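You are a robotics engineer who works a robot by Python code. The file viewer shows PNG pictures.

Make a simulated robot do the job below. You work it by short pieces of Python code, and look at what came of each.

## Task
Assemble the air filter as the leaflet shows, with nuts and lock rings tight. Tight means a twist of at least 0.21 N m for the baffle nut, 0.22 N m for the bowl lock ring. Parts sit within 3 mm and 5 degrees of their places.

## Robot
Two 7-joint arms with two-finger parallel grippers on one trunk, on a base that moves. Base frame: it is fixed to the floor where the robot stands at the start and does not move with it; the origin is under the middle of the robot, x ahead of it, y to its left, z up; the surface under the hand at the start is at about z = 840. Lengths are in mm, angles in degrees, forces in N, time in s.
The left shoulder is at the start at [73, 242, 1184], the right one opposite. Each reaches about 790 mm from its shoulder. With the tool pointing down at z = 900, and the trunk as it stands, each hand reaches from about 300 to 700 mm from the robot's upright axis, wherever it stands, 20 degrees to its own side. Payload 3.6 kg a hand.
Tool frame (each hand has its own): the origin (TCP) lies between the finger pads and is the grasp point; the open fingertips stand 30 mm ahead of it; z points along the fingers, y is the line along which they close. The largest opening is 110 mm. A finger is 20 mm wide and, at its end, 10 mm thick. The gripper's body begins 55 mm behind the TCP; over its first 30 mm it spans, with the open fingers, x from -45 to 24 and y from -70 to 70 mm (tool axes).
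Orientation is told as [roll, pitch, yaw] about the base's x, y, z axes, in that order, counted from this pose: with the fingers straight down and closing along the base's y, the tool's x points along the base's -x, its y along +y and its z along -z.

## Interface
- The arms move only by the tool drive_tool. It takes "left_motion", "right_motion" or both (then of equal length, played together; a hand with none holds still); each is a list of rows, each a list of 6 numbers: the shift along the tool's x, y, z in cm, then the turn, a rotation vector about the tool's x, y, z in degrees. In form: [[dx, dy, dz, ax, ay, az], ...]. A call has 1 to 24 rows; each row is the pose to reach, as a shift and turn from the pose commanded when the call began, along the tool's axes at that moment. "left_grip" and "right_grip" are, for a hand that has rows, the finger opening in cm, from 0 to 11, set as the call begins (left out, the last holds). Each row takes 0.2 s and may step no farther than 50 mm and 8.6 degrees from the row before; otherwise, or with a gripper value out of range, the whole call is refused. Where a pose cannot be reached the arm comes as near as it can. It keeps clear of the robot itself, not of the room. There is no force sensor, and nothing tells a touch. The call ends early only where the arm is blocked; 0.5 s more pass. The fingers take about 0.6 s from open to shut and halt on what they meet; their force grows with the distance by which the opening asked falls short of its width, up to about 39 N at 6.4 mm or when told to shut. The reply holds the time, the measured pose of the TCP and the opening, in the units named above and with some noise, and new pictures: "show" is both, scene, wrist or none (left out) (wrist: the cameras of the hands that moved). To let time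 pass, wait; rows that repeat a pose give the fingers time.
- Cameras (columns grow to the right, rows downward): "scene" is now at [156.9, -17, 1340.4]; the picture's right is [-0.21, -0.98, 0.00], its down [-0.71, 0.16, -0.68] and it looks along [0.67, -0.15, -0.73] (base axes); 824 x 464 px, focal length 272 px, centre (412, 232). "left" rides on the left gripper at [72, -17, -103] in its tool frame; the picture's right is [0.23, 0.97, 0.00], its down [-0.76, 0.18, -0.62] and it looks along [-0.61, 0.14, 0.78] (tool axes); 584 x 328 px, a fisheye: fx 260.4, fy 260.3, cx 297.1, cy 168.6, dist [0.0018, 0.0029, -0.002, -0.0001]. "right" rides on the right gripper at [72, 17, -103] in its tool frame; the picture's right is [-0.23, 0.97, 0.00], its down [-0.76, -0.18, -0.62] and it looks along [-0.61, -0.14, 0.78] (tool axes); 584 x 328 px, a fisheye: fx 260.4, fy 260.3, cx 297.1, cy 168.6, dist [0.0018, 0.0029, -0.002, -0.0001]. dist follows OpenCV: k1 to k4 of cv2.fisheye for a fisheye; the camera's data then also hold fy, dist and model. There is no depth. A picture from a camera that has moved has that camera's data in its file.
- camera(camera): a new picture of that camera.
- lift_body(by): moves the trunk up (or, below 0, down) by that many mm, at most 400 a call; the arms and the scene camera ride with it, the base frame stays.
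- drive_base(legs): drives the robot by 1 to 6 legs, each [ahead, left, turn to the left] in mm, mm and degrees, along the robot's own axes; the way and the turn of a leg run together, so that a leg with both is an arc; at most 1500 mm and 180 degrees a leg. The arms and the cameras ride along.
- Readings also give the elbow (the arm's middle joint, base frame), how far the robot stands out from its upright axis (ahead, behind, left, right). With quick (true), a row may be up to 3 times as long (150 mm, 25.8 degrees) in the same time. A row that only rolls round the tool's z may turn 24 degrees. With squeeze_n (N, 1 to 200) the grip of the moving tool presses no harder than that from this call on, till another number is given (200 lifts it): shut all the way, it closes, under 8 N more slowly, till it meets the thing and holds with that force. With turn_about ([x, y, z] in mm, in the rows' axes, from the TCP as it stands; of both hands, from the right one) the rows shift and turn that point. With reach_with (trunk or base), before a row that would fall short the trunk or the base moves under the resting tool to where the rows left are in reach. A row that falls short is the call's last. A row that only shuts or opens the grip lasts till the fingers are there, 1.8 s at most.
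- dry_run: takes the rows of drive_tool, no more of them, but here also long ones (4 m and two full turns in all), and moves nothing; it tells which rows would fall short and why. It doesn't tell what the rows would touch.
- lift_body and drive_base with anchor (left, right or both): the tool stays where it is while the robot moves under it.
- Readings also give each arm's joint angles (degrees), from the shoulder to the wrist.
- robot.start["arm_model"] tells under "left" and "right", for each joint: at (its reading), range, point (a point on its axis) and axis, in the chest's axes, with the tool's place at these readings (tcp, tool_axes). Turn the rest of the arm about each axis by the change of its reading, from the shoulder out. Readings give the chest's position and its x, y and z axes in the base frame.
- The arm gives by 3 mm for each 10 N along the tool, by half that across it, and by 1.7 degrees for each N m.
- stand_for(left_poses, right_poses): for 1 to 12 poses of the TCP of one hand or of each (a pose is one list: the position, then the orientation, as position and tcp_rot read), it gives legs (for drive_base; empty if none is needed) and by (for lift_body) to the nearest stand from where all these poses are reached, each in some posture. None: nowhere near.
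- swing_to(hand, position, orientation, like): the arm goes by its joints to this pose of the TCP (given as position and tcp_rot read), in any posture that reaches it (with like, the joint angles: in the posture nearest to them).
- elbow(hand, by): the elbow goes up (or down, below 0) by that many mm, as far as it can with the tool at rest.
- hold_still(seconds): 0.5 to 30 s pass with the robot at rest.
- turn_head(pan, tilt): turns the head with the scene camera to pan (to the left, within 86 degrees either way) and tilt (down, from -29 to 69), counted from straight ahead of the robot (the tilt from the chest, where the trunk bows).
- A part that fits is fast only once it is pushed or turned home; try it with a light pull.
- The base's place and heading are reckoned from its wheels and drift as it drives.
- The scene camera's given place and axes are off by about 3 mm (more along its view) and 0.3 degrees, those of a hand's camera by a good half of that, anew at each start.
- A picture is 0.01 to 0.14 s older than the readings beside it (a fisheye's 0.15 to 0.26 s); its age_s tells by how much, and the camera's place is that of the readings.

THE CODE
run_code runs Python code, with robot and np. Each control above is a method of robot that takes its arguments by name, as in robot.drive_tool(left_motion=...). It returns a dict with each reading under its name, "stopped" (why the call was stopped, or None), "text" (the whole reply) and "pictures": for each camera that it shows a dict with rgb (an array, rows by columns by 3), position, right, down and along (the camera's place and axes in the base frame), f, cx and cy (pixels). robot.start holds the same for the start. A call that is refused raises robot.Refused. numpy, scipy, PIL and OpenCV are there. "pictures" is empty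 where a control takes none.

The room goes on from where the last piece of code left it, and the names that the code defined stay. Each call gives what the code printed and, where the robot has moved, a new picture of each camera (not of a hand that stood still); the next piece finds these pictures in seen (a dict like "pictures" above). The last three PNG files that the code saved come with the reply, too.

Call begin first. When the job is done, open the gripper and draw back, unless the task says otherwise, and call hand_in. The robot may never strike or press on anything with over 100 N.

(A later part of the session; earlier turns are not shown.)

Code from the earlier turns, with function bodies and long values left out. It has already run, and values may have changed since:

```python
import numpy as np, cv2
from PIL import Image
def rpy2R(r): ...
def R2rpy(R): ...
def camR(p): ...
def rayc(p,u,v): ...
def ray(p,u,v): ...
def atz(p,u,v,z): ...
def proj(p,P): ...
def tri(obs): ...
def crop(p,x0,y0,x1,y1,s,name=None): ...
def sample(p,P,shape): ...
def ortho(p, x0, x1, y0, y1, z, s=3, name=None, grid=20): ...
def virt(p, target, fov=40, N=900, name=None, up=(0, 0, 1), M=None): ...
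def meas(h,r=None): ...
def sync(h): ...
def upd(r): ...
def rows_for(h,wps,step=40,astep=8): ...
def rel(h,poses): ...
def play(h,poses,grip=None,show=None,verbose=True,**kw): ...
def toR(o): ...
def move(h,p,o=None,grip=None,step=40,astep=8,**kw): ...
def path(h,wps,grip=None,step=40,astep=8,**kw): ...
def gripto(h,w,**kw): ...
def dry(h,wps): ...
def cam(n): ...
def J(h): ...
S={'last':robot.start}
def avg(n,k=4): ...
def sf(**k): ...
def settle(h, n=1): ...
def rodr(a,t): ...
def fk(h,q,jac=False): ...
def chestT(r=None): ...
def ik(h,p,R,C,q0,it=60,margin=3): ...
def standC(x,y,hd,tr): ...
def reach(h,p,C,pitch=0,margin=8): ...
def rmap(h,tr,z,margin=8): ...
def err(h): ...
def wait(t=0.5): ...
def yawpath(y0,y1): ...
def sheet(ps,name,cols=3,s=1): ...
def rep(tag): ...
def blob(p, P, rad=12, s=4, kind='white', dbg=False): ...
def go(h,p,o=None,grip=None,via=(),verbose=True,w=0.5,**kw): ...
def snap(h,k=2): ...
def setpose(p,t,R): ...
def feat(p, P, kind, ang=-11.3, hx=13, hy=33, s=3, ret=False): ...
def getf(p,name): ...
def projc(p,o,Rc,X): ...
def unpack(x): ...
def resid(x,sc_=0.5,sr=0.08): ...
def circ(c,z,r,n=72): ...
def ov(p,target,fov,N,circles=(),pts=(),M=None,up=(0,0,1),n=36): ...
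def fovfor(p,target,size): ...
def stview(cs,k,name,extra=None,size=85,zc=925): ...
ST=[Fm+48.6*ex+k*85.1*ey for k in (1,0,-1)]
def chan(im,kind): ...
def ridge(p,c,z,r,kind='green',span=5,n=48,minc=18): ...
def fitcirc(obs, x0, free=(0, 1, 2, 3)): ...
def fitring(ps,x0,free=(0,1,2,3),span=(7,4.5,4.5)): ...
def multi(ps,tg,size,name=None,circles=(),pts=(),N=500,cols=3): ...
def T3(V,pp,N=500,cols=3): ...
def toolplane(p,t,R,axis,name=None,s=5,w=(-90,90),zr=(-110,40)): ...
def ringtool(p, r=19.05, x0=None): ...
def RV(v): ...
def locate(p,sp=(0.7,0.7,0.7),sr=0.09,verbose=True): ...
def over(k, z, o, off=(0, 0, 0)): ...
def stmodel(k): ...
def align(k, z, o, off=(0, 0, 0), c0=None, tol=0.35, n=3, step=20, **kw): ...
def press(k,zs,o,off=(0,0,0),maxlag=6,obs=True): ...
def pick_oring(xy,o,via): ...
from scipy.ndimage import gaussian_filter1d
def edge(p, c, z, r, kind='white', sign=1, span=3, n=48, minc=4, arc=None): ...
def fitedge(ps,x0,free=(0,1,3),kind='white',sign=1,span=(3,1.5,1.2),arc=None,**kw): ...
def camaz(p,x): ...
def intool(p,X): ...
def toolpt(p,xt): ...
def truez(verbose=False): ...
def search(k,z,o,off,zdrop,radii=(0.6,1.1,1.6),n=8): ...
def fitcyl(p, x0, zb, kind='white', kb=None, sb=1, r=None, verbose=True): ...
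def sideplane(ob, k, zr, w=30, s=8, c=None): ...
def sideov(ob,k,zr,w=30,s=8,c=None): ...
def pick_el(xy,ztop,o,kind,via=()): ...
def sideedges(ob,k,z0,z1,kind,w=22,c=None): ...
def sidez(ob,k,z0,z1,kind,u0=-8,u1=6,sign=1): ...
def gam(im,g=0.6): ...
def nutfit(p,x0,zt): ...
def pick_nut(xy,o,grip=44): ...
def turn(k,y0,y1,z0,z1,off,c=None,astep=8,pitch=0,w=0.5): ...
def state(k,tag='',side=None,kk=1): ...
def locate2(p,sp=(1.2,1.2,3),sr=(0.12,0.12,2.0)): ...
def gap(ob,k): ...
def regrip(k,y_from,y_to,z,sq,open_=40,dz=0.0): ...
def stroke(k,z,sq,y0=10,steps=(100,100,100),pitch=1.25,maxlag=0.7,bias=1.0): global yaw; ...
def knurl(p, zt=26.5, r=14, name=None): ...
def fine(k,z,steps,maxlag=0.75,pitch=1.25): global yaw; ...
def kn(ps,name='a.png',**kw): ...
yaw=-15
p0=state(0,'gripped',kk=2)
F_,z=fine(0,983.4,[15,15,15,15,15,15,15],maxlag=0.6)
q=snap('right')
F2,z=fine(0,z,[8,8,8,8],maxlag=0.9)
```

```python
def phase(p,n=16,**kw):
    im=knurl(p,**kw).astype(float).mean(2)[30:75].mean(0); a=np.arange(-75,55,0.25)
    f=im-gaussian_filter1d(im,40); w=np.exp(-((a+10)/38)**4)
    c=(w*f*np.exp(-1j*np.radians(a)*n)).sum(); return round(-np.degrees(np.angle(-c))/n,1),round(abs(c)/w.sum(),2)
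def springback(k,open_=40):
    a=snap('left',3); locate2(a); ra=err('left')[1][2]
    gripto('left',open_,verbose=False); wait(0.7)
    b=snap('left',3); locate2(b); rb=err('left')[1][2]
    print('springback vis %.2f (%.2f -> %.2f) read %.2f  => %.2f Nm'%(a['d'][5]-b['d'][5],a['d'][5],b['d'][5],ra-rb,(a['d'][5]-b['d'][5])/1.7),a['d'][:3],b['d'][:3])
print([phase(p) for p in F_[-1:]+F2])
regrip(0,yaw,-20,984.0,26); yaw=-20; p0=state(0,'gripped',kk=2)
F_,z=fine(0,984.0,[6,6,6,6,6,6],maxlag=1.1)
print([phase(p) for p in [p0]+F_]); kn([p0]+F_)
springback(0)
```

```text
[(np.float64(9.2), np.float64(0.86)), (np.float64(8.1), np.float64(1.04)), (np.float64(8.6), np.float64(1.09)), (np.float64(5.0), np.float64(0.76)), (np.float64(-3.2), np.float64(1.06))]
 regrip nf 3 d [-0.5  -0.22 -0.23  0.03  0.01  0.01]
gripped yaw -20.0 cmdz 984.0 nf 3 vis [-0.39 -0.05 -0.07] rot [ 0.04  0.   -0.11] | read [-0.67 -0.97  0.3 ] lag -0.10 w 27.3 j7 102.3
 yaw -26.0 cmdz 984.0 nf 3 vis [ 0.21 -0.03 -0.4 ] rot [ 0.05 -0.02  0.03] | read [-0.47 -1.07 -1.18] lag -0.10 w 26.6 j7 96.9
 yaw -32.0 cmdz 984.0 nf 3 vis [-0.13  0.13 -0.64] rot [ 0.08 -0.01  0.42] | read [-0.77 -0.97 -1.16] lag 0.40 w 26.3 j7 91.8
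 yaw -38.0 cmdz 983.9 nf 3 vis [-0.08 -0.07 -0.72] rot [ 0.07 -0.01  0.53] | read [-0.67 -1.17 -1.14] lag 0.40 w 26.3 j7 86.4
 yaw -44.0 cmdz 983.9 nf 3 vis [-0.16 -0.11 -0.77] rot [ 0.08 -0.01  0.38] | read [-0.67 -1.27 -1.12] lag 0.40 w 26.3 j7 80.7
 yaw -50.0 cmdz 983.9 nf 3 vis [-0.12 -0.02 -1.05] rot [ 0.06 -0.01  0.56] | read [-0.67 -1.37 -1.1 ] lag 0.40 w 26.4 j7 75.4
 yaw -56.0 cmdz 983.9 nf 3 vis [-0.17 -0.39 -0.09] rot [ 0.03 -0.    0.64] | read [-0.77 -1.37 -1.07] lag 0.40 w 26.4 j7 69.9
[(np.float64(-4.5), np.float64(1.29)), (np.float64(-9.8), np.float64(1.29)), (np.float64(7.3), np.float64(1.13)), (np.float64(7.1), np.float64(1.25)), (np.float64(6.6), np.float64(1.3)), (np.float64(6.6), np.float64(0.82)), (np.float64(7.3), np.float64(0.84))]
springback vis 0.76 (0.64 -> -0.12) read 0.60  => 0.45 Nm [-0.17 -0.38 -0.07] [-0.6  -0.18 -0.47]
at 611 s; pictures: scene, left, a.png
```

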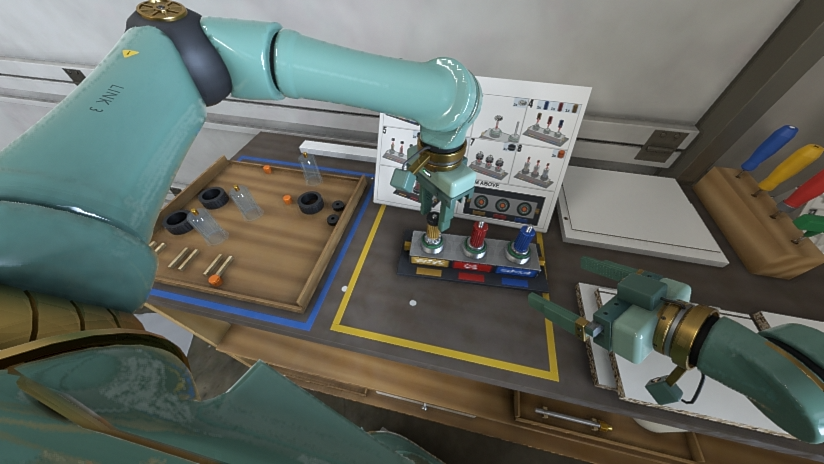

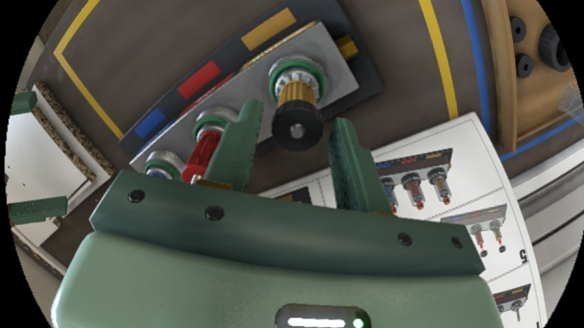

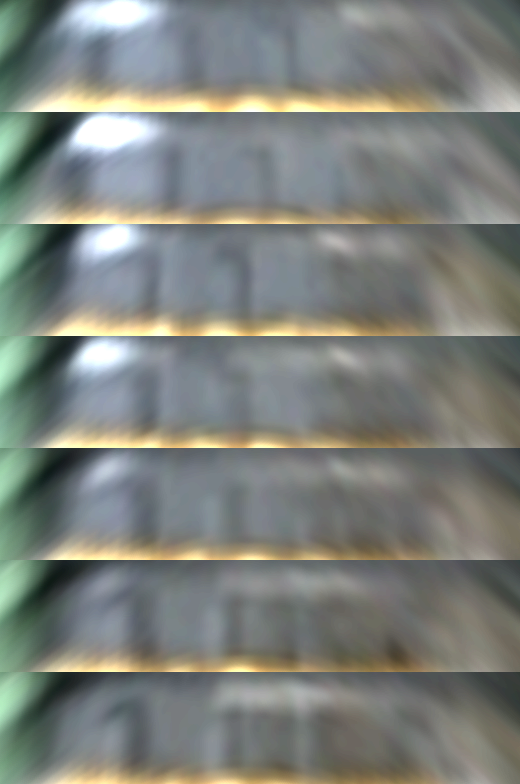

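```python
o=[0,0,-105]
go('left',over(0,1030,[0,0,yaw]),[0,0,yaw],step=20,w=0,verbose=False)
go('left',[661.6,-10,925],o,grip=36,via=[([620,-80,1030],[0,0,-90]),([661.6,-10,1000],o)],step=30)
a=snap('left'); x=nutfit(a,[661.6,-10],859.3); xB=nutfit(a,[708.4,-15],859.3)
go('left',[x[0],x[1],897],step=15); a=snap('left'); x=nutfit(a,x,859.3)
Image.fromarray(gam(ov(a,[x[0],x[1],858],45,800,[(x,859.3,13.9),(xB,859.3,13.9)],n=24)['ov'])).save('a.png')
```

```text
left cmd [661.6 -10.  925. ] [   0.    0. -105.] err [-0.7  0.2 -0.2] [-0.19  0.05  0.1 ] w 36.3 j [ 95.  72. -95. 104. 116. -97. -13.]
Traceback (most recent call last):
  File "code83", line 5, in <module>
    a=snap('left'); x=nutfit(a,[661.6,-10],859.3); xB=nutfit(a,[708.4,-15],859.3)
                      ~~~~~~^^^^^^^^^^^^^^^^^^^^^
  File "code72", line 4, in nutfit
    xo,e2,n2=fitedge([p],[x[0],x[1],zt,13.9],free=(3,),kind='dark',sign=1,span=(1.5,1.2),arc=(180,80))
             ~~~~~~~^^^^^^^^^^^^^^^^^^^^^^^^^^^^^^^^^^^^^^^^^^^^^^^^^^^^^^^^^^^^^^^^^^^^^^^^^^^^^^^^^^
ValueError: need at least one array to concatenate
at 615 s; pictures: scene, left
```

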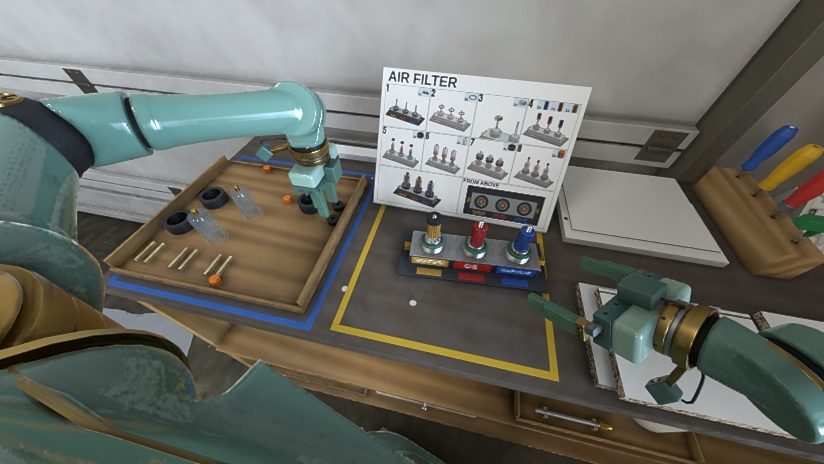

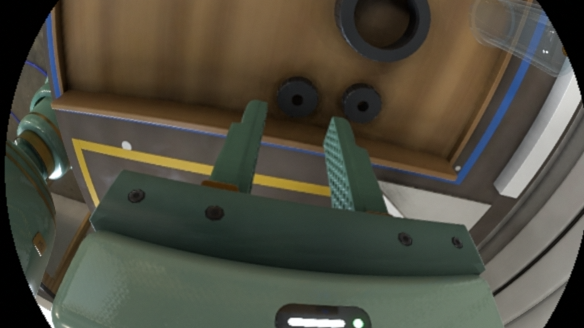

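```python
def nutfit(p,x0,zt):
    x,e,n=fitedge([p],[x0[0],x0[1],zt,4.1],kind='white',sign=-1,span=(2.5,1.5,1.2),minc=1.2)
    print('nut',x,e,n,'tool',intool(p,x)); return x
x=nutfit(a,[661.6,-10],859.3); xB=nutfit(a,[708.4,-15],859.3)
go('left',[x[0],x[1],897],step=15); a=snap('left'); x=nutfit(a,x,859.3)
Image.fromarray(gam(ov(a,[x[0],x[1],858],45,800,[(x,859.3,13.9),(xB,859.3,13.9)],n=24)['ov'])).save('a.png')
```

```text
nut [662.01 -10.76 859.3    4.12] 0.09 48 tool [-0.63  0.59 65.7 ]
nut [709.48 -16.17 859.3    4.14] 0.06 48 tool [ 6.43 47.84 65.7 ]
left cmd [662.01 -10.76 897.  ] [   0.    0. -105.] err [ 0.09 -2.44 -0.2 ] [-0.19  0.05  0.1 ] w 36.3 j [ 91.  71. -96. 103. 112. -93. -15.]
nut [662.27  -9.92 859.3    4.22] 0.08 48 tool [ 0.88  0.04 37.7 ]
at 616 s; pictures: scene, left, a.png
```

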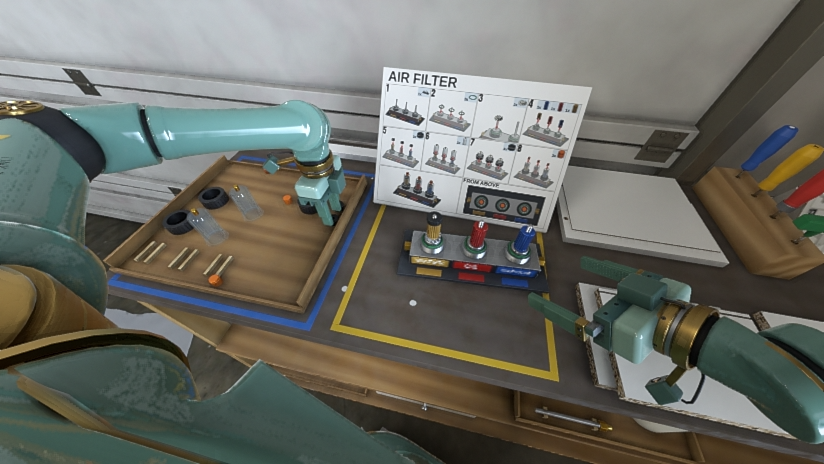

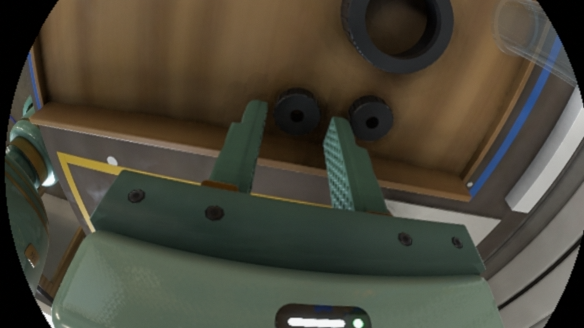

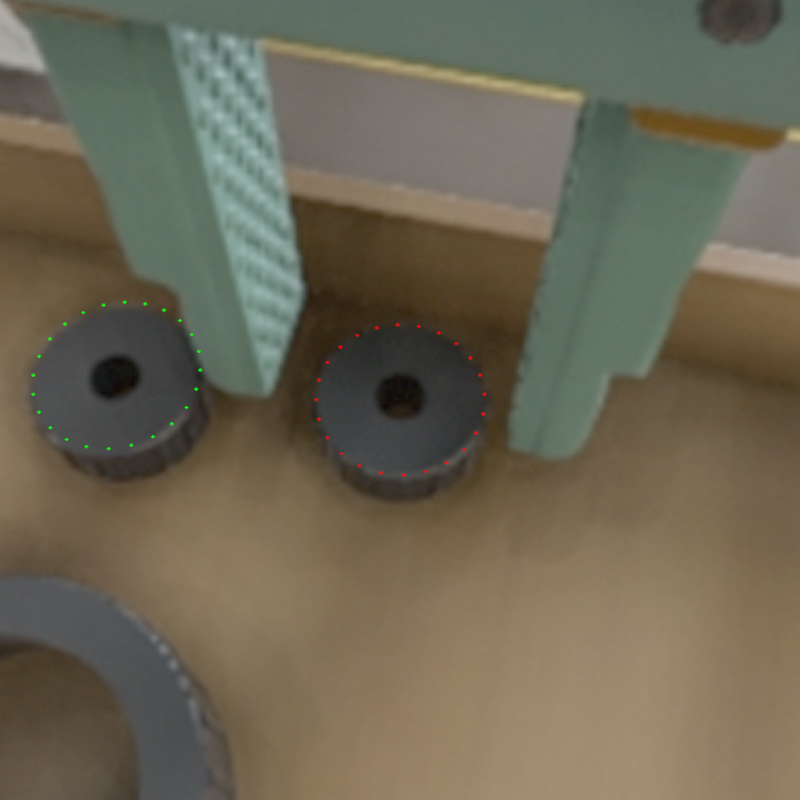

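```python
def pick_nut(xy,o):
    go('left',[xy[0],xy[1],886],o,step=6,verbose=False); a=snap('left'); x=nutfit(a,xy,859.3)
    go('left',[x[0],x[1],880],step=3); a=snap('left'); x=nutfit(a,x,859.3); xt=intool(a,x)
    if np.abs(xt[:2]).max()>0.7:
        go('left',S['left'][0]+0.6*np.r_[x[:2]-S['left'][0][:2],0],step=3); a=snap('left'); x=nutfit(a,x,859.3); xt=intool(a,x)
    gripto('left',0,squeeze_n=25); wait(1)
    go('left',S['left'][0]+[0,0,60],step=20,w=0); return xt
xt=pick_nut(x,o)
o=[0,0,-59.5]; off=(xt[0],0.1,0)
go('left',over(1,1025,o,off),o,via=[([662,-10,1025],[0,0,-105]),([570,-150,1030],o)],w=0)
go('left',over(1,1006,o,off),o,step=5,w=0,verbose=False)
p=align(1,1002,o,off,step=2,tol=0.35,n=2); ob=snap('right',4)
print('nut',sideedges(ob,1,971,974,'dark'),'element',sideedges(ob,1,925,945,'red'))
tg=[*ST[1][:2],970]
sheet([gam(ov(p,tg,24,720,[(ST[1],966,3)],n=24)['ov']),sideov(ob,1,(935,995),30,12)],'a.png',2)
```

```text
nut [662.44 -10.67 859.3    4.21] 0.08 48 tool [-0.68  0.35 26.7 ]
left cmd [662.44 -10.67 880.  ] [   0.    0. -105.] err [-0.24 -0.33  0.2 ] [-0.19  0.05  0.1 ] w 36.3 j [ 89.  71. -96. 102. 110. -90. -16.]
nut [662.33 -10.21 859.3    4.24] 0.06 48 tool [ 0.42 -0.22 20.7 ]
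left at [662.3 -11.  880.5] [  -0.1   -0.2 -104.9] err [-0.14 -0.33  0.5 ] [-0.17  0.15  0.1 ] w 26.9 t 619.8
left cmd [662.44 -10.67 940.  ] [   0.    0. -105.] err [-0.64 -0.63 -1.4 ] [-0.07  0.12  0.1 ] w 26.9 j [  95.   73.  -93.  105.  118. -101.  -11.]
left cmd [ 544.64 -315.63 1025.  ] [  0.    0.  -59.5] err [-1.34  0.93  0.5 ] [-0.07 -0.27  0.1 ] w 26.9 j [ 112.   22. -100.   92.  134. -102.   70.]
 align z 1002 e [-0.31 -0.61  0.52] rot [-0.04  0.02  0.01]
 align z 1002 e [ 0.13 -0.15  0.5 ] rot [-0.04  0.01  0.02]
nut (np.float64(-12.58), np.float64(15.38), np.float64(1.4)) element (np.float64(-11.44), np.float64(12.37), np.float64(0.46))
at 629 s; pictures: scene, left, a.png
```

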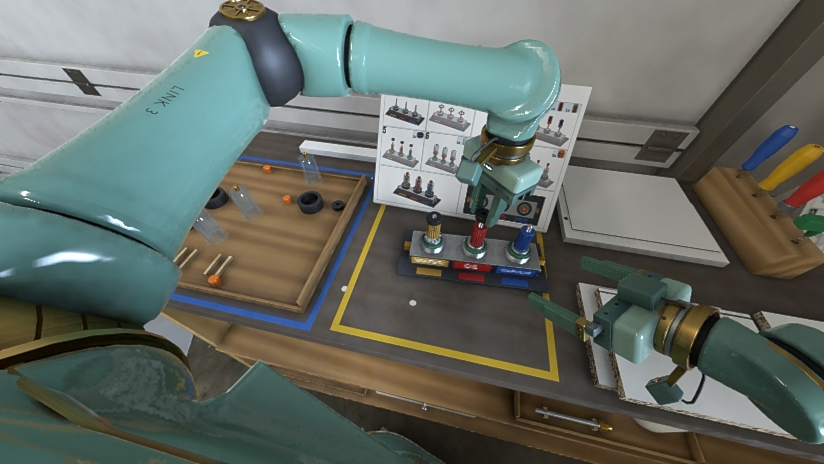

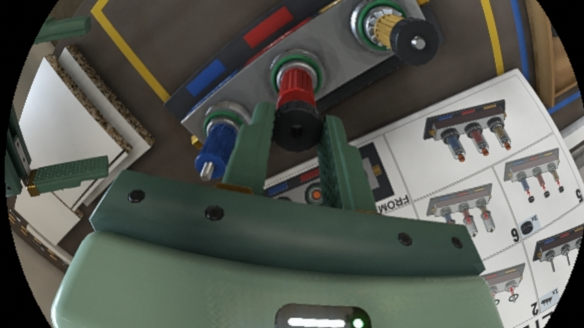

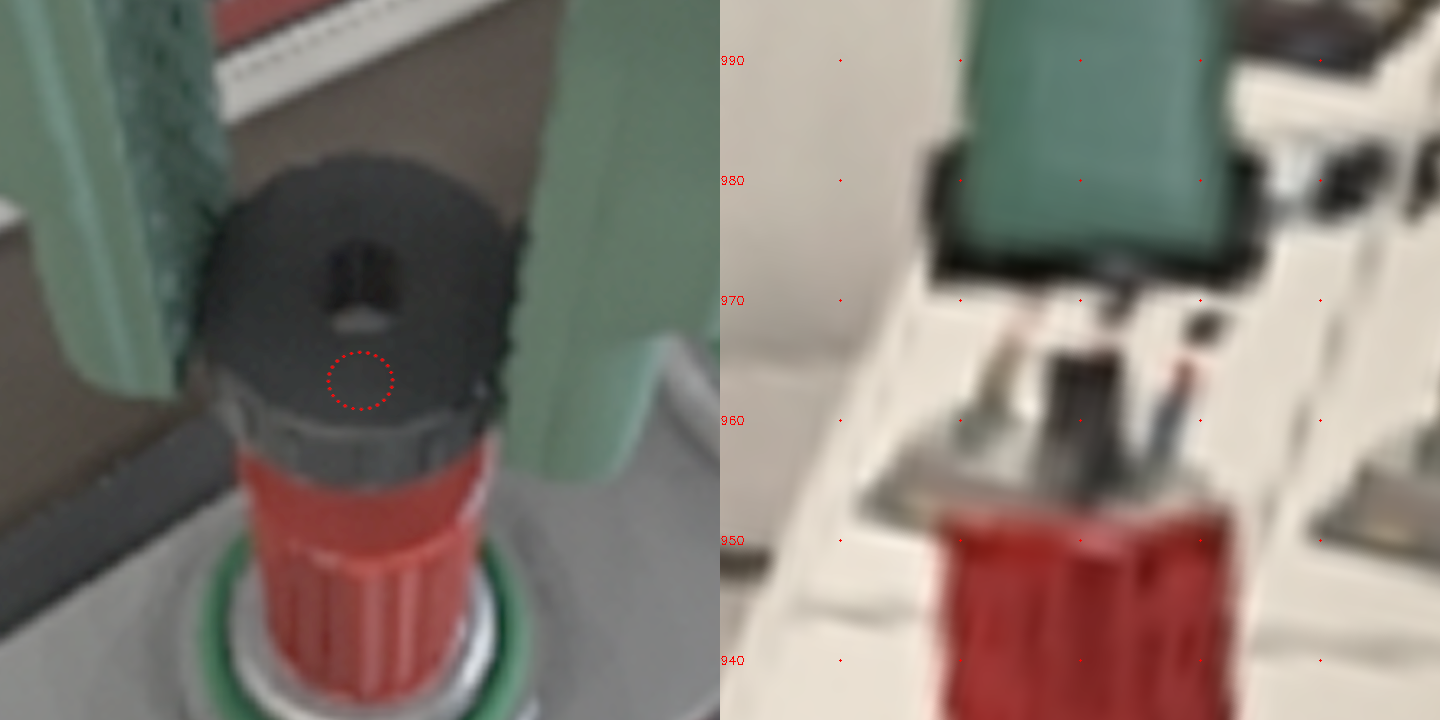

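```python
off=(-0.4,0.1,0)
p=align(1,999.5,o,off,c0=S['c'],step=2,tol=0.35,n=2)
L,Rr=press(1,[997,995,993,991,989,987,985],o,off,maxlag=2.3)
sheet([sideov(q,1,(940,1000),22,8) for q in Rr[-4:]],'a.png',4)
```

```text
align z 999.5 e [0.51 0.47 0.42] rot [-0.02 -0.    0.01]
 align z 999.5 e [-0.08  0.21  0.31] rot [-0.01  0.    0.01]
 z 997 true z 996.9 read z 998.5 e [ 0.26 -0.16 -0.07] rot [-0.01 -0.02  0.01] w 26.9
 z 995 true z 995.7 read z 996.3 e [-0.02 -0.44  0.65] rot [-0.02 -0.    0.02] w 26.9
 z 993 true z 993.3 read z 993.2 e [-0.11 -0.07  0.34] rot [-0.01 -0.    0.02] w 26.9
 z 991 true z 991.6 read z 992.0 e [ 0.27 -0.47  0.63] rot [-0.02 -0.01  0.02] w 26.9
 z 989 true z 988.6 read z 989.3 e [ 0.19  0.01 -0.43] rot [-0.   -0.01  0.02] w 26.9
 z 987 true z 988.7 read z 989.3 e [0.19 0.05 1.71] rot [-0.01 -0.01  0.01] w 26.9
 z 985 true z 988.6 read z 989.3 e [ 0.3  -0.11  3.56] rot [-0.01 -0.01  0.04] w 26.9
at 638 s; pictures: scene, left, a.png
```

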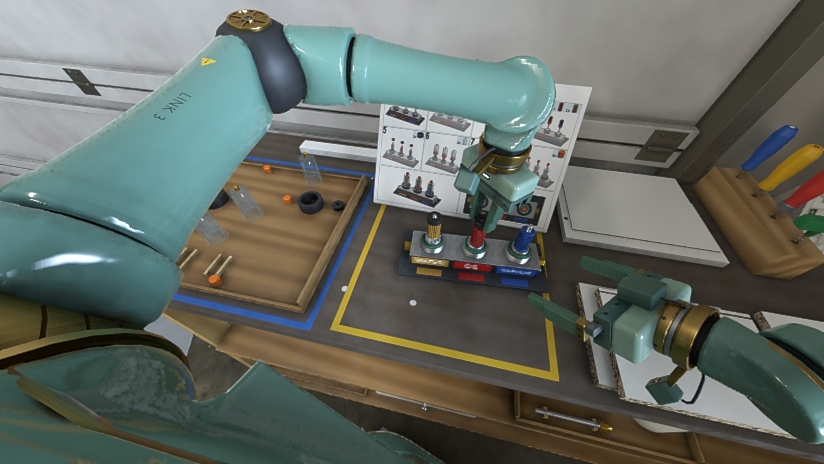

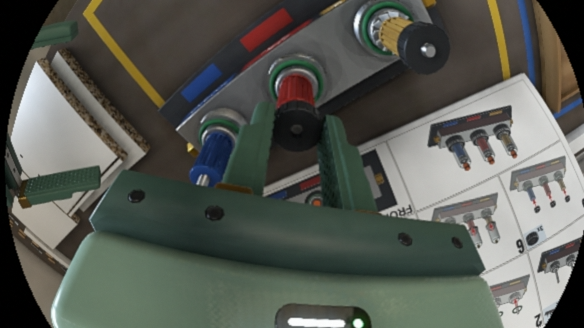

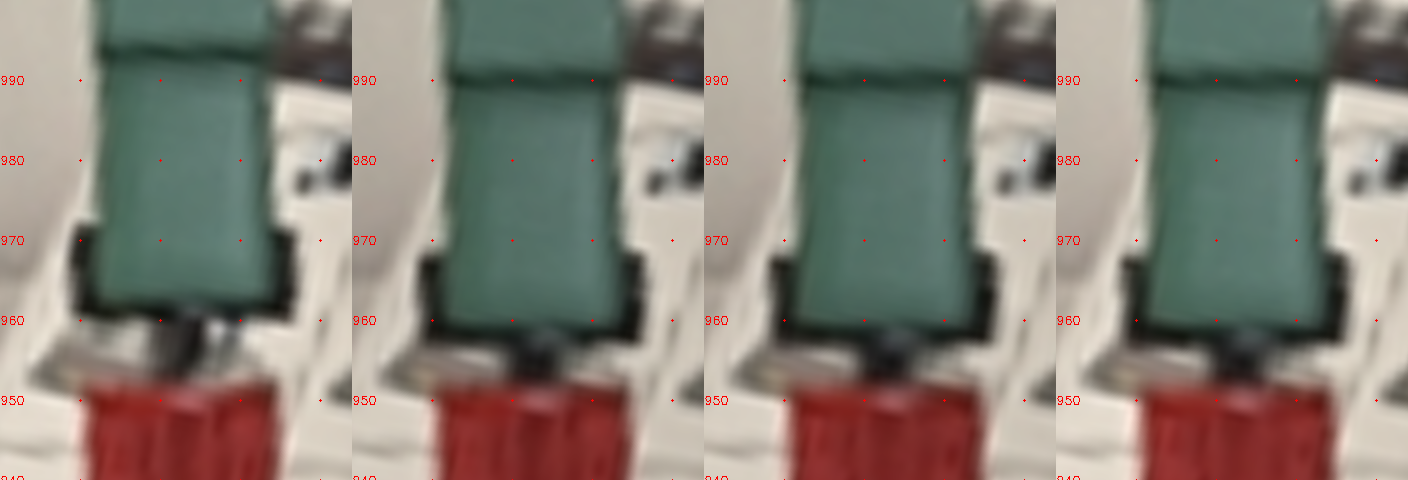

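```python
S['c']=np.zeros(3); yaw=-59.5; z=986.8
go('left',over(1,z,o,off),o,verbose=False)
for dy in (60,80,90):
    turn(1,yaw,yaw-dy,z,z-dy/360*1.25,off); yaw-=dy; z-=dy/360*1.25
    if S['stop']: break
    state(1)
z=987.0; OO=[]
for st_ in [(150,150),(150,150),(150,150),(115,115)]:
    if S['stop']: break
    O,z=stroke(1,z,8,steps=st_); OO+=O
sheet([sideov(q,1,(940,980),22,5) for p,q in OO],'a.png',8)
```

```text
yaw -119.5 cmdz 986.6 nf 1 vis [-0.44 -0.34  1.31] rot [-0.01  0.01  0.97] | read [-1.23 -1.98  2.51] lag 0.20 w 26.9 j7 15.1
 yaw 160.5 cmdz 986.3 nf 1 vis [-0.37  0.38  2.96] rot [0.02 0.02 0.61] | read [-1.53 -1.44  2.49] lag 0.30 w 26.9 j7 -57.2
 yaw 70.5 cmdz 986.0 nf 2 vis [-0.03  0.19  3.07] rot [ 0.02  0.01 -0.06] | read [-0.38  0.23  1.7 ] lag -0.20 w 27.0 j7 -137.7
 regrip nf 3 d [-0.48 -0.45 -0.15  0.01  0.04 -0.13]
 yaw -140.0 cmdz 985.5 nf 1 vis [-0.31  0.43  1.83] rot [ 0.02  0.01 -0.02] | read [-1.52  0.22 -0.48] lag -0.10 w 26.6 j7 -5.9
   gap (np.float64(951.6), np.float64(955.1), np.float64(3.5))
 yaw 70.0 cmdz 985.0 nf 2 vis [-0.35 -0.08  2.17] rot [0.01 0.02 0.03] | read [-0.12  0.62  1.24] lag 0.10 w 26.6 j7 -139.1
   gap (np.float64(951.8), np.float64(954.2), np.float64(2.5))
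 regrip nf 3 d [-0.18 -0.12  0.14  0.02  0.04 -0.03]
 yaw -140.0 cmdz 984.4 nf 1 vis [-0.23  0.35  1.44] rot [ 0.01  0.01 -0.12] | read [-1.42 -0.18  1.06] lag -0.40 w 27.6 j7 -6.1
   gap (np.float64(951.8), np.float64(954.1), np.float64(2.4))
 yaw 70.0 cmdz 983.9 nf 2 vis [-1.22 -2.19  0.8 ] rot [-0.02  0.03 -0.39] | read [-1.12 -2.18  1.38] lag -0.40 w 26.8 j7 -140.5
   gap (np.float64(951.8), np.float64(953.8), np.float64(2.0))
 regrip nf 3 d [-0.17 -0.58  0.2   0.02  0.04 -0.08]
 yaw -140.0 cmdz 983.4 nf 1 vis [-0.32  0.42  1.87] rot [0.02 0.01 0.14] | read [-1.52 -0.88  0.6 ] lag -0.20 w 27.9 j7 -6.3
   gap (np.float64(951.8), np.float64(953.9), np.float64(2.1))
 yaw 70.0 cmdz 982.9 nf 2 vis [-0.36 -0.18  1.49] rot [0.01 0.01 0.1 ] | read [-0.92  0.22  1.23] lag 0.10 w 27.5 j7 -139.9
   gap (np.float64(952.0), np.float64(951.0), np.float64(-1.0))
 regrip nf 3 d [ 0.18 -0.52  0.37  0.01  0.01  0.01]
 yaw -105.0 cmdz 982.5 nf 1 vis [-0.79  0.09  0.84] rot [0.   0.02 0.12] | read [-0.02 -0.38  1.62] lag -0.10 w 27.5 j7 25.5
   gap (np.float64(952.0), np.float64(951.0), np.float64(-1.0))
 yaw 140.0 cmdz 982.1 nf 0 vis [0. 0. 0.] rot [0. 0. 0.] | read [-0.72  0.52  0.32] lag -0.30 w 27.5 j7 -78.8
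   gap (np.float64(951.6), np.float64(951.0), np.float64(-0.6))
at 730 s; pictures: scene, left, a.png
```

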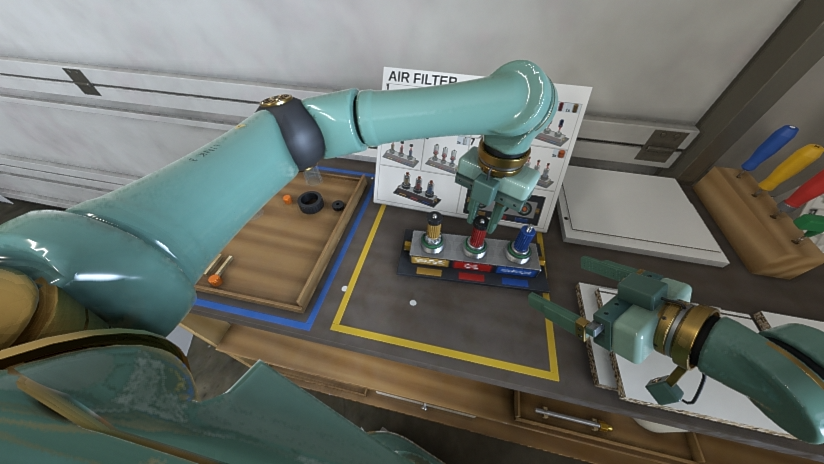

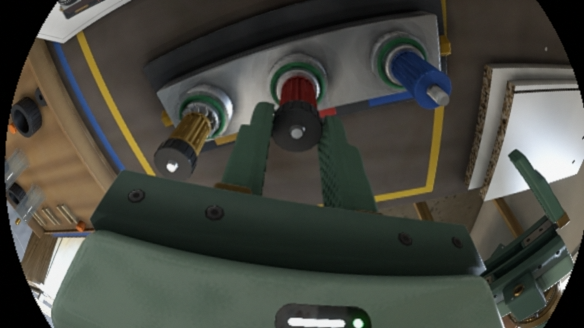

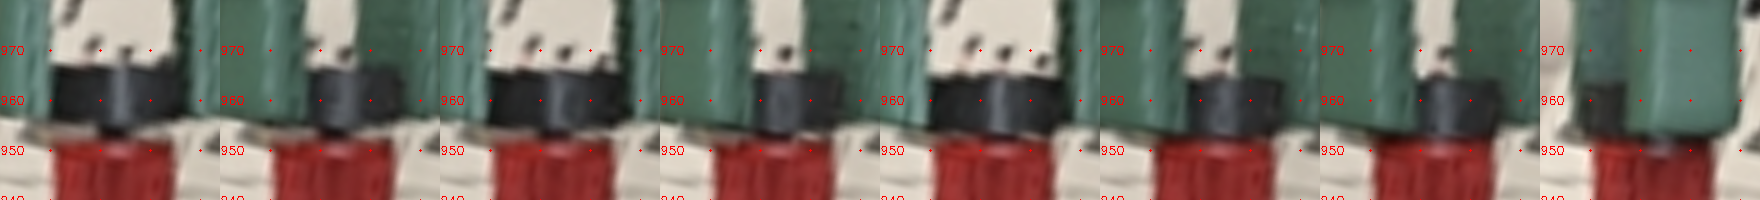

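```python
def tighten(k,z,y0=10,sq=26,step=10,n=9,goal=0.55):
    global yaw
    regrip(k,yaw,y0,z,sq); yaw=y0; p0=state(k,'gripped',kk=2); out=[p0]; lags=[]
    for i in range(n):
        turn(k,yaw,yaw-step,z,z,(0,0,0),astep=5); yaw-=step
        if S['stop']: break
        p=state(k,kk=2); out.append(p); lags.append(p['d'][5])
        if len(lags)>=2 and np.mean(lags[-2:])>goal or lags[-1]>goal+0.35: break
    print([phase(p)[0] for p in out]); kn(out); springback(k); return out
T_=tighten(1,984.0)
```

```text
regrip nf 3 d [-0.74 -1.08 -0.01 -0.02  0.04  0.07]
gripped yaw 10.0 cmdz 984.0 nf 3 vis [0.03 0.04 0.59] rot [0.03 0.05 0.05] | read [-0.32 -1.18  0.3 ] lag 0.10 w 26.3 j7 127.2
 yaw 0.0 cmdz 984.0 nf 3 vis [0.04 0.09 0.38] rot [0.03 0.04 0.08] | read [-0.32 -1.38  0.3 ] lag 0.20 w 26.3 j7 118.7
 yaw -10.0 cmdz 984.0 nf 2 vis [ 0.11  0.21 -0.19] rot [ 0.   -0.    0.08] | read [-0.32 -1.58  0.3 ] lag 0.10 w 26.3 j7 109.9
 yaw -20.0 cmdz 984.0 nf 3 vis [ 0.12  0.1  -0.52] rot [ 0.02 -0.01  0.09] | read [-0.32 -1.68  0.2 ] lag 0.20 w 26.3 j7 101.3
 yaw -30.0 cmdz 984.0 nf 3 vis [ 0.11  0.08 -0.65] rot [ 0.   -0.    0.21] | read [ 1.28 -0.88  0.3 ] lag 0.20 w 26.3 j7 92.7
 yaw -40.0 cmdz 984.0 nf 2 vis [ 0.07 -0.02 -0.56] rot [ 0.   -0.   -0.01] | read [ 1.18 -0.98  0.3 ] lag 0.10 w 26.3 j7 83.8
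 yaw -50.0 cmdz 984.0 nf 2 vis [ 0.04  0.01 -0.62] rot [ 0.   -0.    0.21] | read [ 1.08 -1.08  0.3 ] lag 0.20 w 26.3 j7 75.1
 yaw -60.0 cmdz 984.0 nf 2 vis [ 0.04  0.04 -0.35] rot [ 0.   -0.    0.29] | read [ 0.88 -1.18  0.2 ] lag 0.30 w 26.3 j7 66.3
 yaw -70.0 cmdz 984.0 nf 2 vis [ 0.02  0.14 -0.06] rot [ 0.   -0.    0.16] | read [ 0.78 -1.18  0.2 ] lag 0.10 w 26.3 j7 57.2
 yaw -80.0 cmdz 984.0 nf 2 vis [-0.11  0.15 -0.36] rot [0.   0.   0.25] | read [-1.12 -0.88  0.2 ] lag 0.10 w 26.3 j7 48.3
[np.float64(7.2), np.float64(6.2), np.float64(6.6), np.float64(7.2), np.float64(6.6), np.float64(6.9), np.float64(7.4), np.float64(8.0), np.float64(7.1), np.float64(6.8)]
springback vis 0.10 (0.25 -> 0.16) read 0.00  => 0.06 Nm [-0.1   0.17 -0.3 ] [ 0.27 -0.1   0.23]
at 753 s; pictures: scene, left, a.png
```

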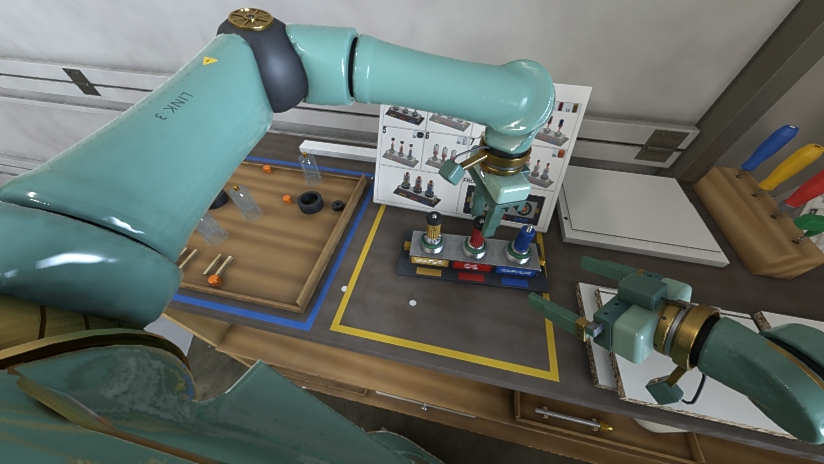

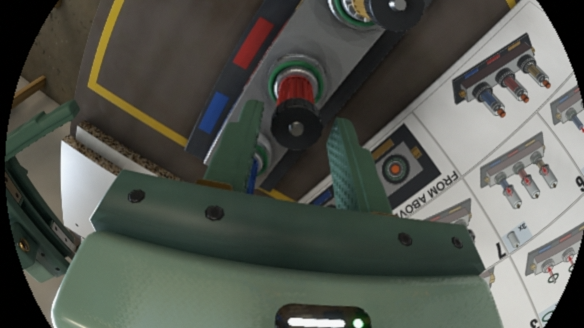

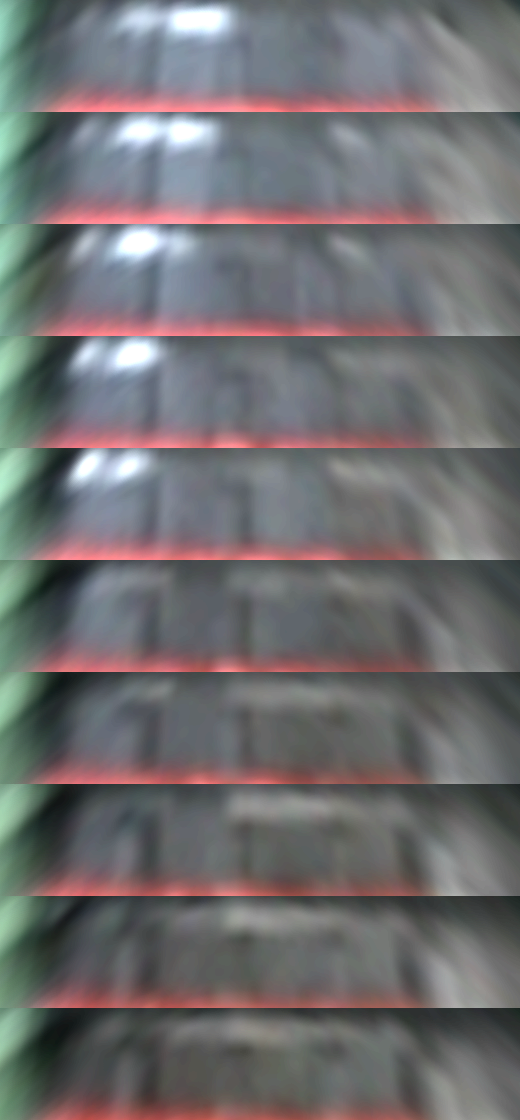

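```python
T_=tighten(1,984.0,y0=10,goal=0.6)
```

```text
regrip nf 3 d [ 0.11 -0.71 -0.38 -0.03  0.01  0.01]
gripped yaw 10.0 cmdz 984.0 nf 3 vis [-0.21 -0.11  0.41] rot [ 0.02  0.04 -0.04] | read [ 0.48 -1.18  0.3 ] lag 0.00 w 27.5 j7 127.8
 yaw 0.0 cmdz 984.0 nf 3 vis [-0.78  0.01  0.54] rot [0.03 0.06 0.37] | read [-0.02 -1.38  0.2 ] lag 0.40 w 27.5 j7 119.7
 yaw -10.0 cmdz 984.0 nf 2 vis [-0.77  0.6   0.16] rot [0.01 0.02 0.01] | read [-0.02 -1.48  0.1 ] lag 0.10 w 26.7 j7 110.6
 yaw -20.0 cmdz 984.0 nf 3 vis [-0.25 -0.07 -0.42] rot [-0.02  0.01  0.31] | read [ 0.18 -1.38  0.  ] lag 0.10 w 26.3 j7 102.2
 yaw -30.0 cmdz 984.0 nf 3 vis [-0.16  0.04 -0.56] rot [-0.04  0.01  0.49] | read [ 0.18 -1.48  0.  ] lag 0.40 w 26.2 j7 93.6
 yaw -40.0 cmdz 984.0 nf 2 vis [-0.25  0.23 -0.03] rot [0.   0.01 0.37] | read [ 0.18 -1.68  0.  ] lag 0.40 w 26.2 j7 84.6
 yaw -50.0 cmdz 984.0 nf 2 vis [ 0.02 -0.2  -0.11] rot [-0.   -0.    0.31] | read [-0.12 -0.08 -0.8 ] lag 0.40 w 26.3 j7 75.7
 yaw -60.0 cmdz 984.0 nf 2 vis [ 0.17 -0.12  0.04] rot [-0.   -0.    0.54] | read [-0.12 -0.28 -0.9 ] lag 0.40 w 26.3 j7 66.9
 yaw -70.0 cmdz 984.0 nf 2 vis [ 0.17 -0.45  0.5 ] rot [-0.01 -0.    0.6 ] | read [-0.22 -0.48 -0.9 ] lag 0.50 w 26.8 j7 58.1
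 yaw -80.0 cmdz 984.0 nf 2 vis [-0.18  0.07  0.69] rot [-0.    0.01  0.49] | read [-0.42 -0.08 -0.9 ] lag 0.40 w 27.4 j7 48.9
[np.float64(6.8), np.float64(3.1), np.float64(-7.4), np.float64(-10.9), np.float64(-11.1), np.float64(11.0), np.float64(10.5), np.float64(11.2), np.float64(6.5), np.float64(-4.7)]
springback vis 0.61 (0.49 -> -0.12) read 0.50  => 0.36 Nm [-0.19  0.07  0.69] [-0.18  0.46  0.64]
at 772 s; pictures: scene, a.png
```

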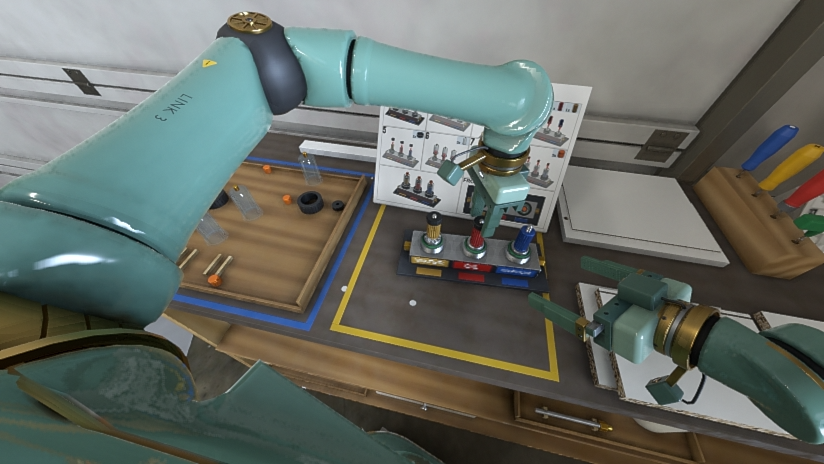

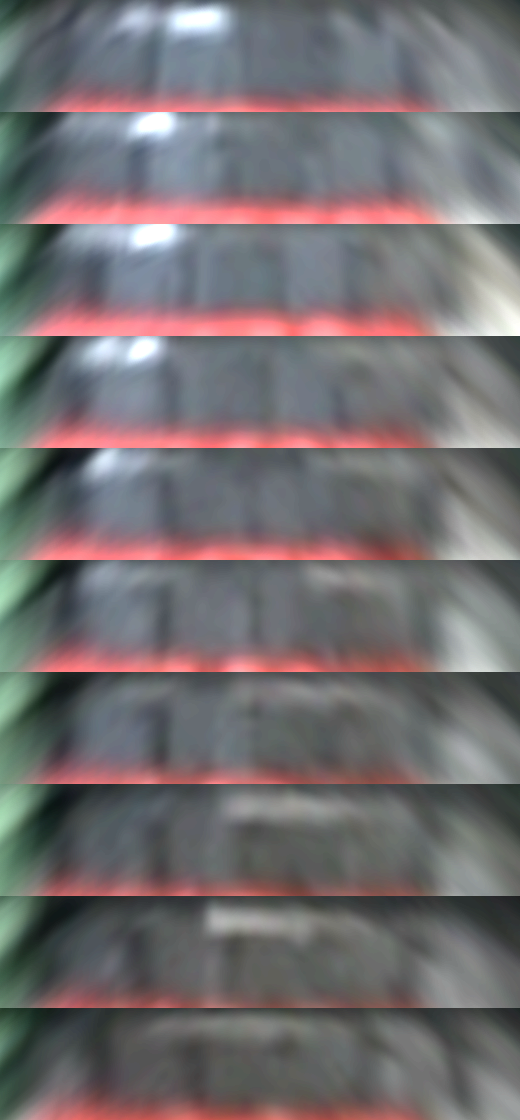

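```python
T_=tighten(1,984.0,y0=-10,sq=32,step=8,n=7,goal=0.68)
```

```text
regrip nf 2 d [-0.35 -0.52 -0.51 -0.03  0.01  0.01]
gripped yaw -10.0 cmdz 984.0 nf 2 vis [-0.41  0.03 -1.19] rot [-0.    0.01 -0.01] | read [-0.72 -1.38  0.5 ] lag 0.10 w 27.3 j7 110.9
 yaw -18.0 cmdz 984.0 nf 3 vis [-0.33  0.02 -0.72] rot [-0.01  0.01  0.35] | read [-0.42 -1.58  0.5 ] lag 0.30 w 27.0 j7 104.2
 yaw -26.0 cmdz 984.0 nf 3 vis [-0.33  0.22 -0.46] rot [0.   0.01 0.23] | read [-0.32 -1.78  0.6 ] lag 0.30 w 26.5 j7 97.0
 yaw -34.0 cmdz 984.0 nf 3 vis [-1.09  0.46 -0.44] rot [-0.01  0.03  0.74] | read [-0.72 -1.48  0.6 ] lag 0.60 w 26.5 j7 89.6
 yaw -42.0 cmdz 984.0 nf 2 vis [-0.3   0.67 -0.73] rot [0.01 0.01 0.64] | read [-0.82 -1.68  0.6 ] lag 0.70 w 26.5 j7 82.8
[np.float64(-3.6), np.float64(-9.4), np.float64(4.4), np.float64(-0.3), np.float64(-1.6)]
springback vis 0.58 (0.64 -> 0.05) read 0.70  => 0.34 Nm [-0.3   0.65 -0.75] [-0.09 -0.27 -0.36]
at 783 s; pictures: scene, left, a.png
```

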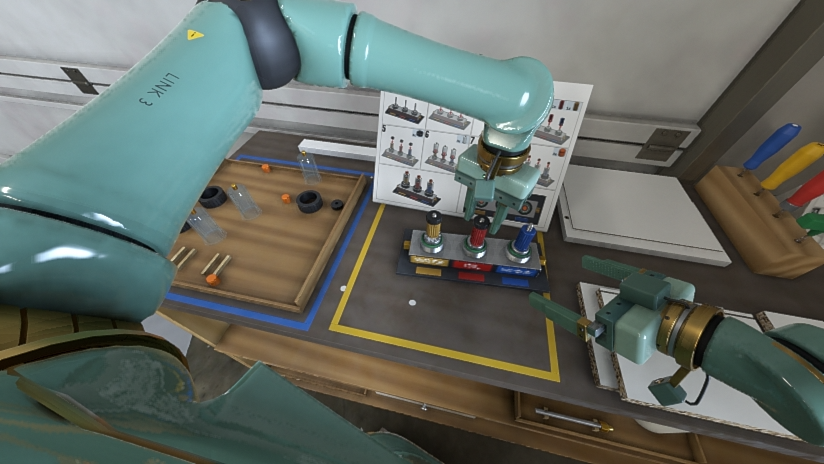

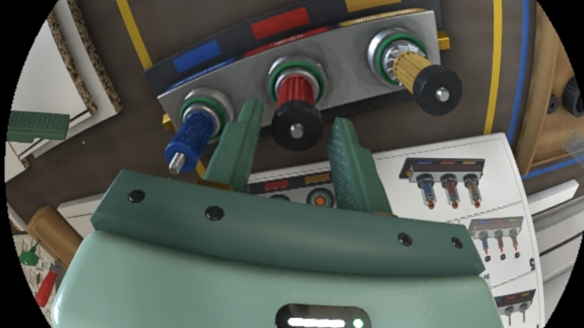

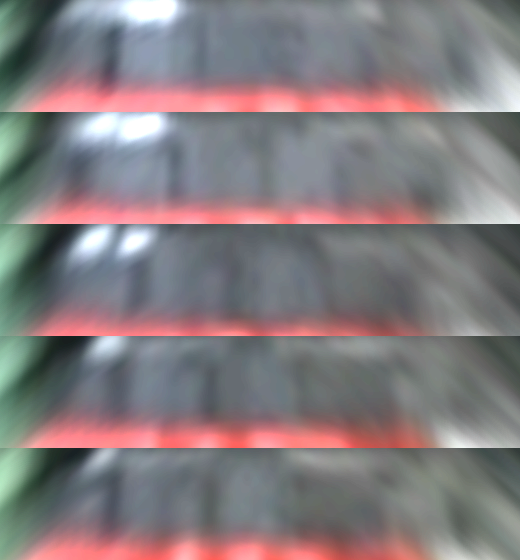

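```python
print(S['last']['trunk travel left (down, up)'])
o=[0,0,-105]
go('left',over(1,1030,[0,0,yaw]),[0,0,yaw],step=20,w=0,verbose=False)
go('left',[709,-15.7,925],o,grip=38,via=[([620,-80,1030],[0,0,-90]),([709,-15.7,1000],o)],step=30)
a=snap('left'); x=nutfit(a,[709,-15.7],859.3)
go('left',[x[0],x[1],897],step=15); a=snap('left'); x=nutfit(a,x,859.3)
xt=pick_nut(x,o)
o=[0,0,-74]; off=(xt[0]-0.5,0.1,0)
go('left',over(2,1025,o,off),o,via=[([709,-15,1030],[0,0,-105]),([640,-40,1030],[0,0,-100]),([570,-150,1030],o)],w=0)
go('left',over(2,1006,o,off),o,step=5,w=0,verbose=False)
p=align(2,1002,o,off,step=2,tol=0.35,n=2); ob=snap('right',4)
print('nut',sideedges(ob,2,971,974,'dark'),'element',sideedges(ob,2,925,945,'blue'))
tg=[*ST[2][:2],970]
sheet([gam(ov(p,tg,24,720,[(ST[2],966,3)],n=24)['ov']),sideov(ob,2,(935,995),30,12)],'a.png',2)
```

```text
[-284.0, 479.0]
left cmd [709.  -15.7 925. ] [   0.    0. -105.] err [ 0.  -0.4 -0.8] [-0.1   0.03  0.  ] w 38.6 j [100.  67. -99.  92. 119. -97. -20.]
nut [707.46 -16.63 859.3    4.19] 0.04 48 tool [-1.3  -1.25 65.7 ]
left cmd [707.46 -16.63 897.  ] [   0.    0. -105.] err [-0.46 -1.47 -0.5 ] [-0.1   0.03  0.  ] w 38.6 j [ 96.  66. -99.  92. 116. -92. -22.]
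nut [709.24 -15.78 859.3    4.18] 0.08 48 tool [ 1.29  1.5  37.7 ]
nut [709.16 -15.53 859.3    4.23] 0.04 48 tool [ 0.22 -0.14 26.7 ]
left cmd [709.16 -15.53 880.  ] [   0.    0. -105.] err [-1.06 -1.47  0.5 ] [-0.07  0.12 -0.  ] w 38.6 j [ 94.  66. -99.  90. 114. -90. -23.]
nut [708.88 -16.05 859.3    4.21] 0.05 48 tool [-0.57 -0.14 20.7 ]
left at [708.5 -16.5 879.1] [  -0.2   -0.1 -105. ] err [-0.66 -0.97 -0.9 ] [-0.04  0.22 -0.  ] w 26.6 t 793.1
left cmd [709.16 -15.53 940.  ] [   0.    0. -105.] err [-0.76 -0.77  0.  ] [-0.04  0.22 -0.  ] w 26.6 j [ 101.   67.  -97.   93.  121. -101.  -18.]
left cmd [ 528.17 -397.81 1025.  ] [  0.   0. -74.] err [-2.47 -2.19  3.5 ] [-0.12  0.07  0.3 ] w 26.6 j [ 112.    6. -100.   72.  137. -103.   53.]
 align z 1002 e [ 0.21 -0.84  0.15] rot [-0.03 -0.01  0.01]
 align z 1002 e [0.01 0.36 0.06] rot [-0.01 -0.01  0.  ]
 align z 1002 e [-0.07  0.26  0.02] rot [-0.01 -0.    0.  ]
nut (np.float64(-15.04), np.float64(12.83), np.float64(-1.1)) element (np.float64(-12.35), np.float64(11.64), np.float64(-0.36))
at 803 s; pictures: scene, left, a.png
```

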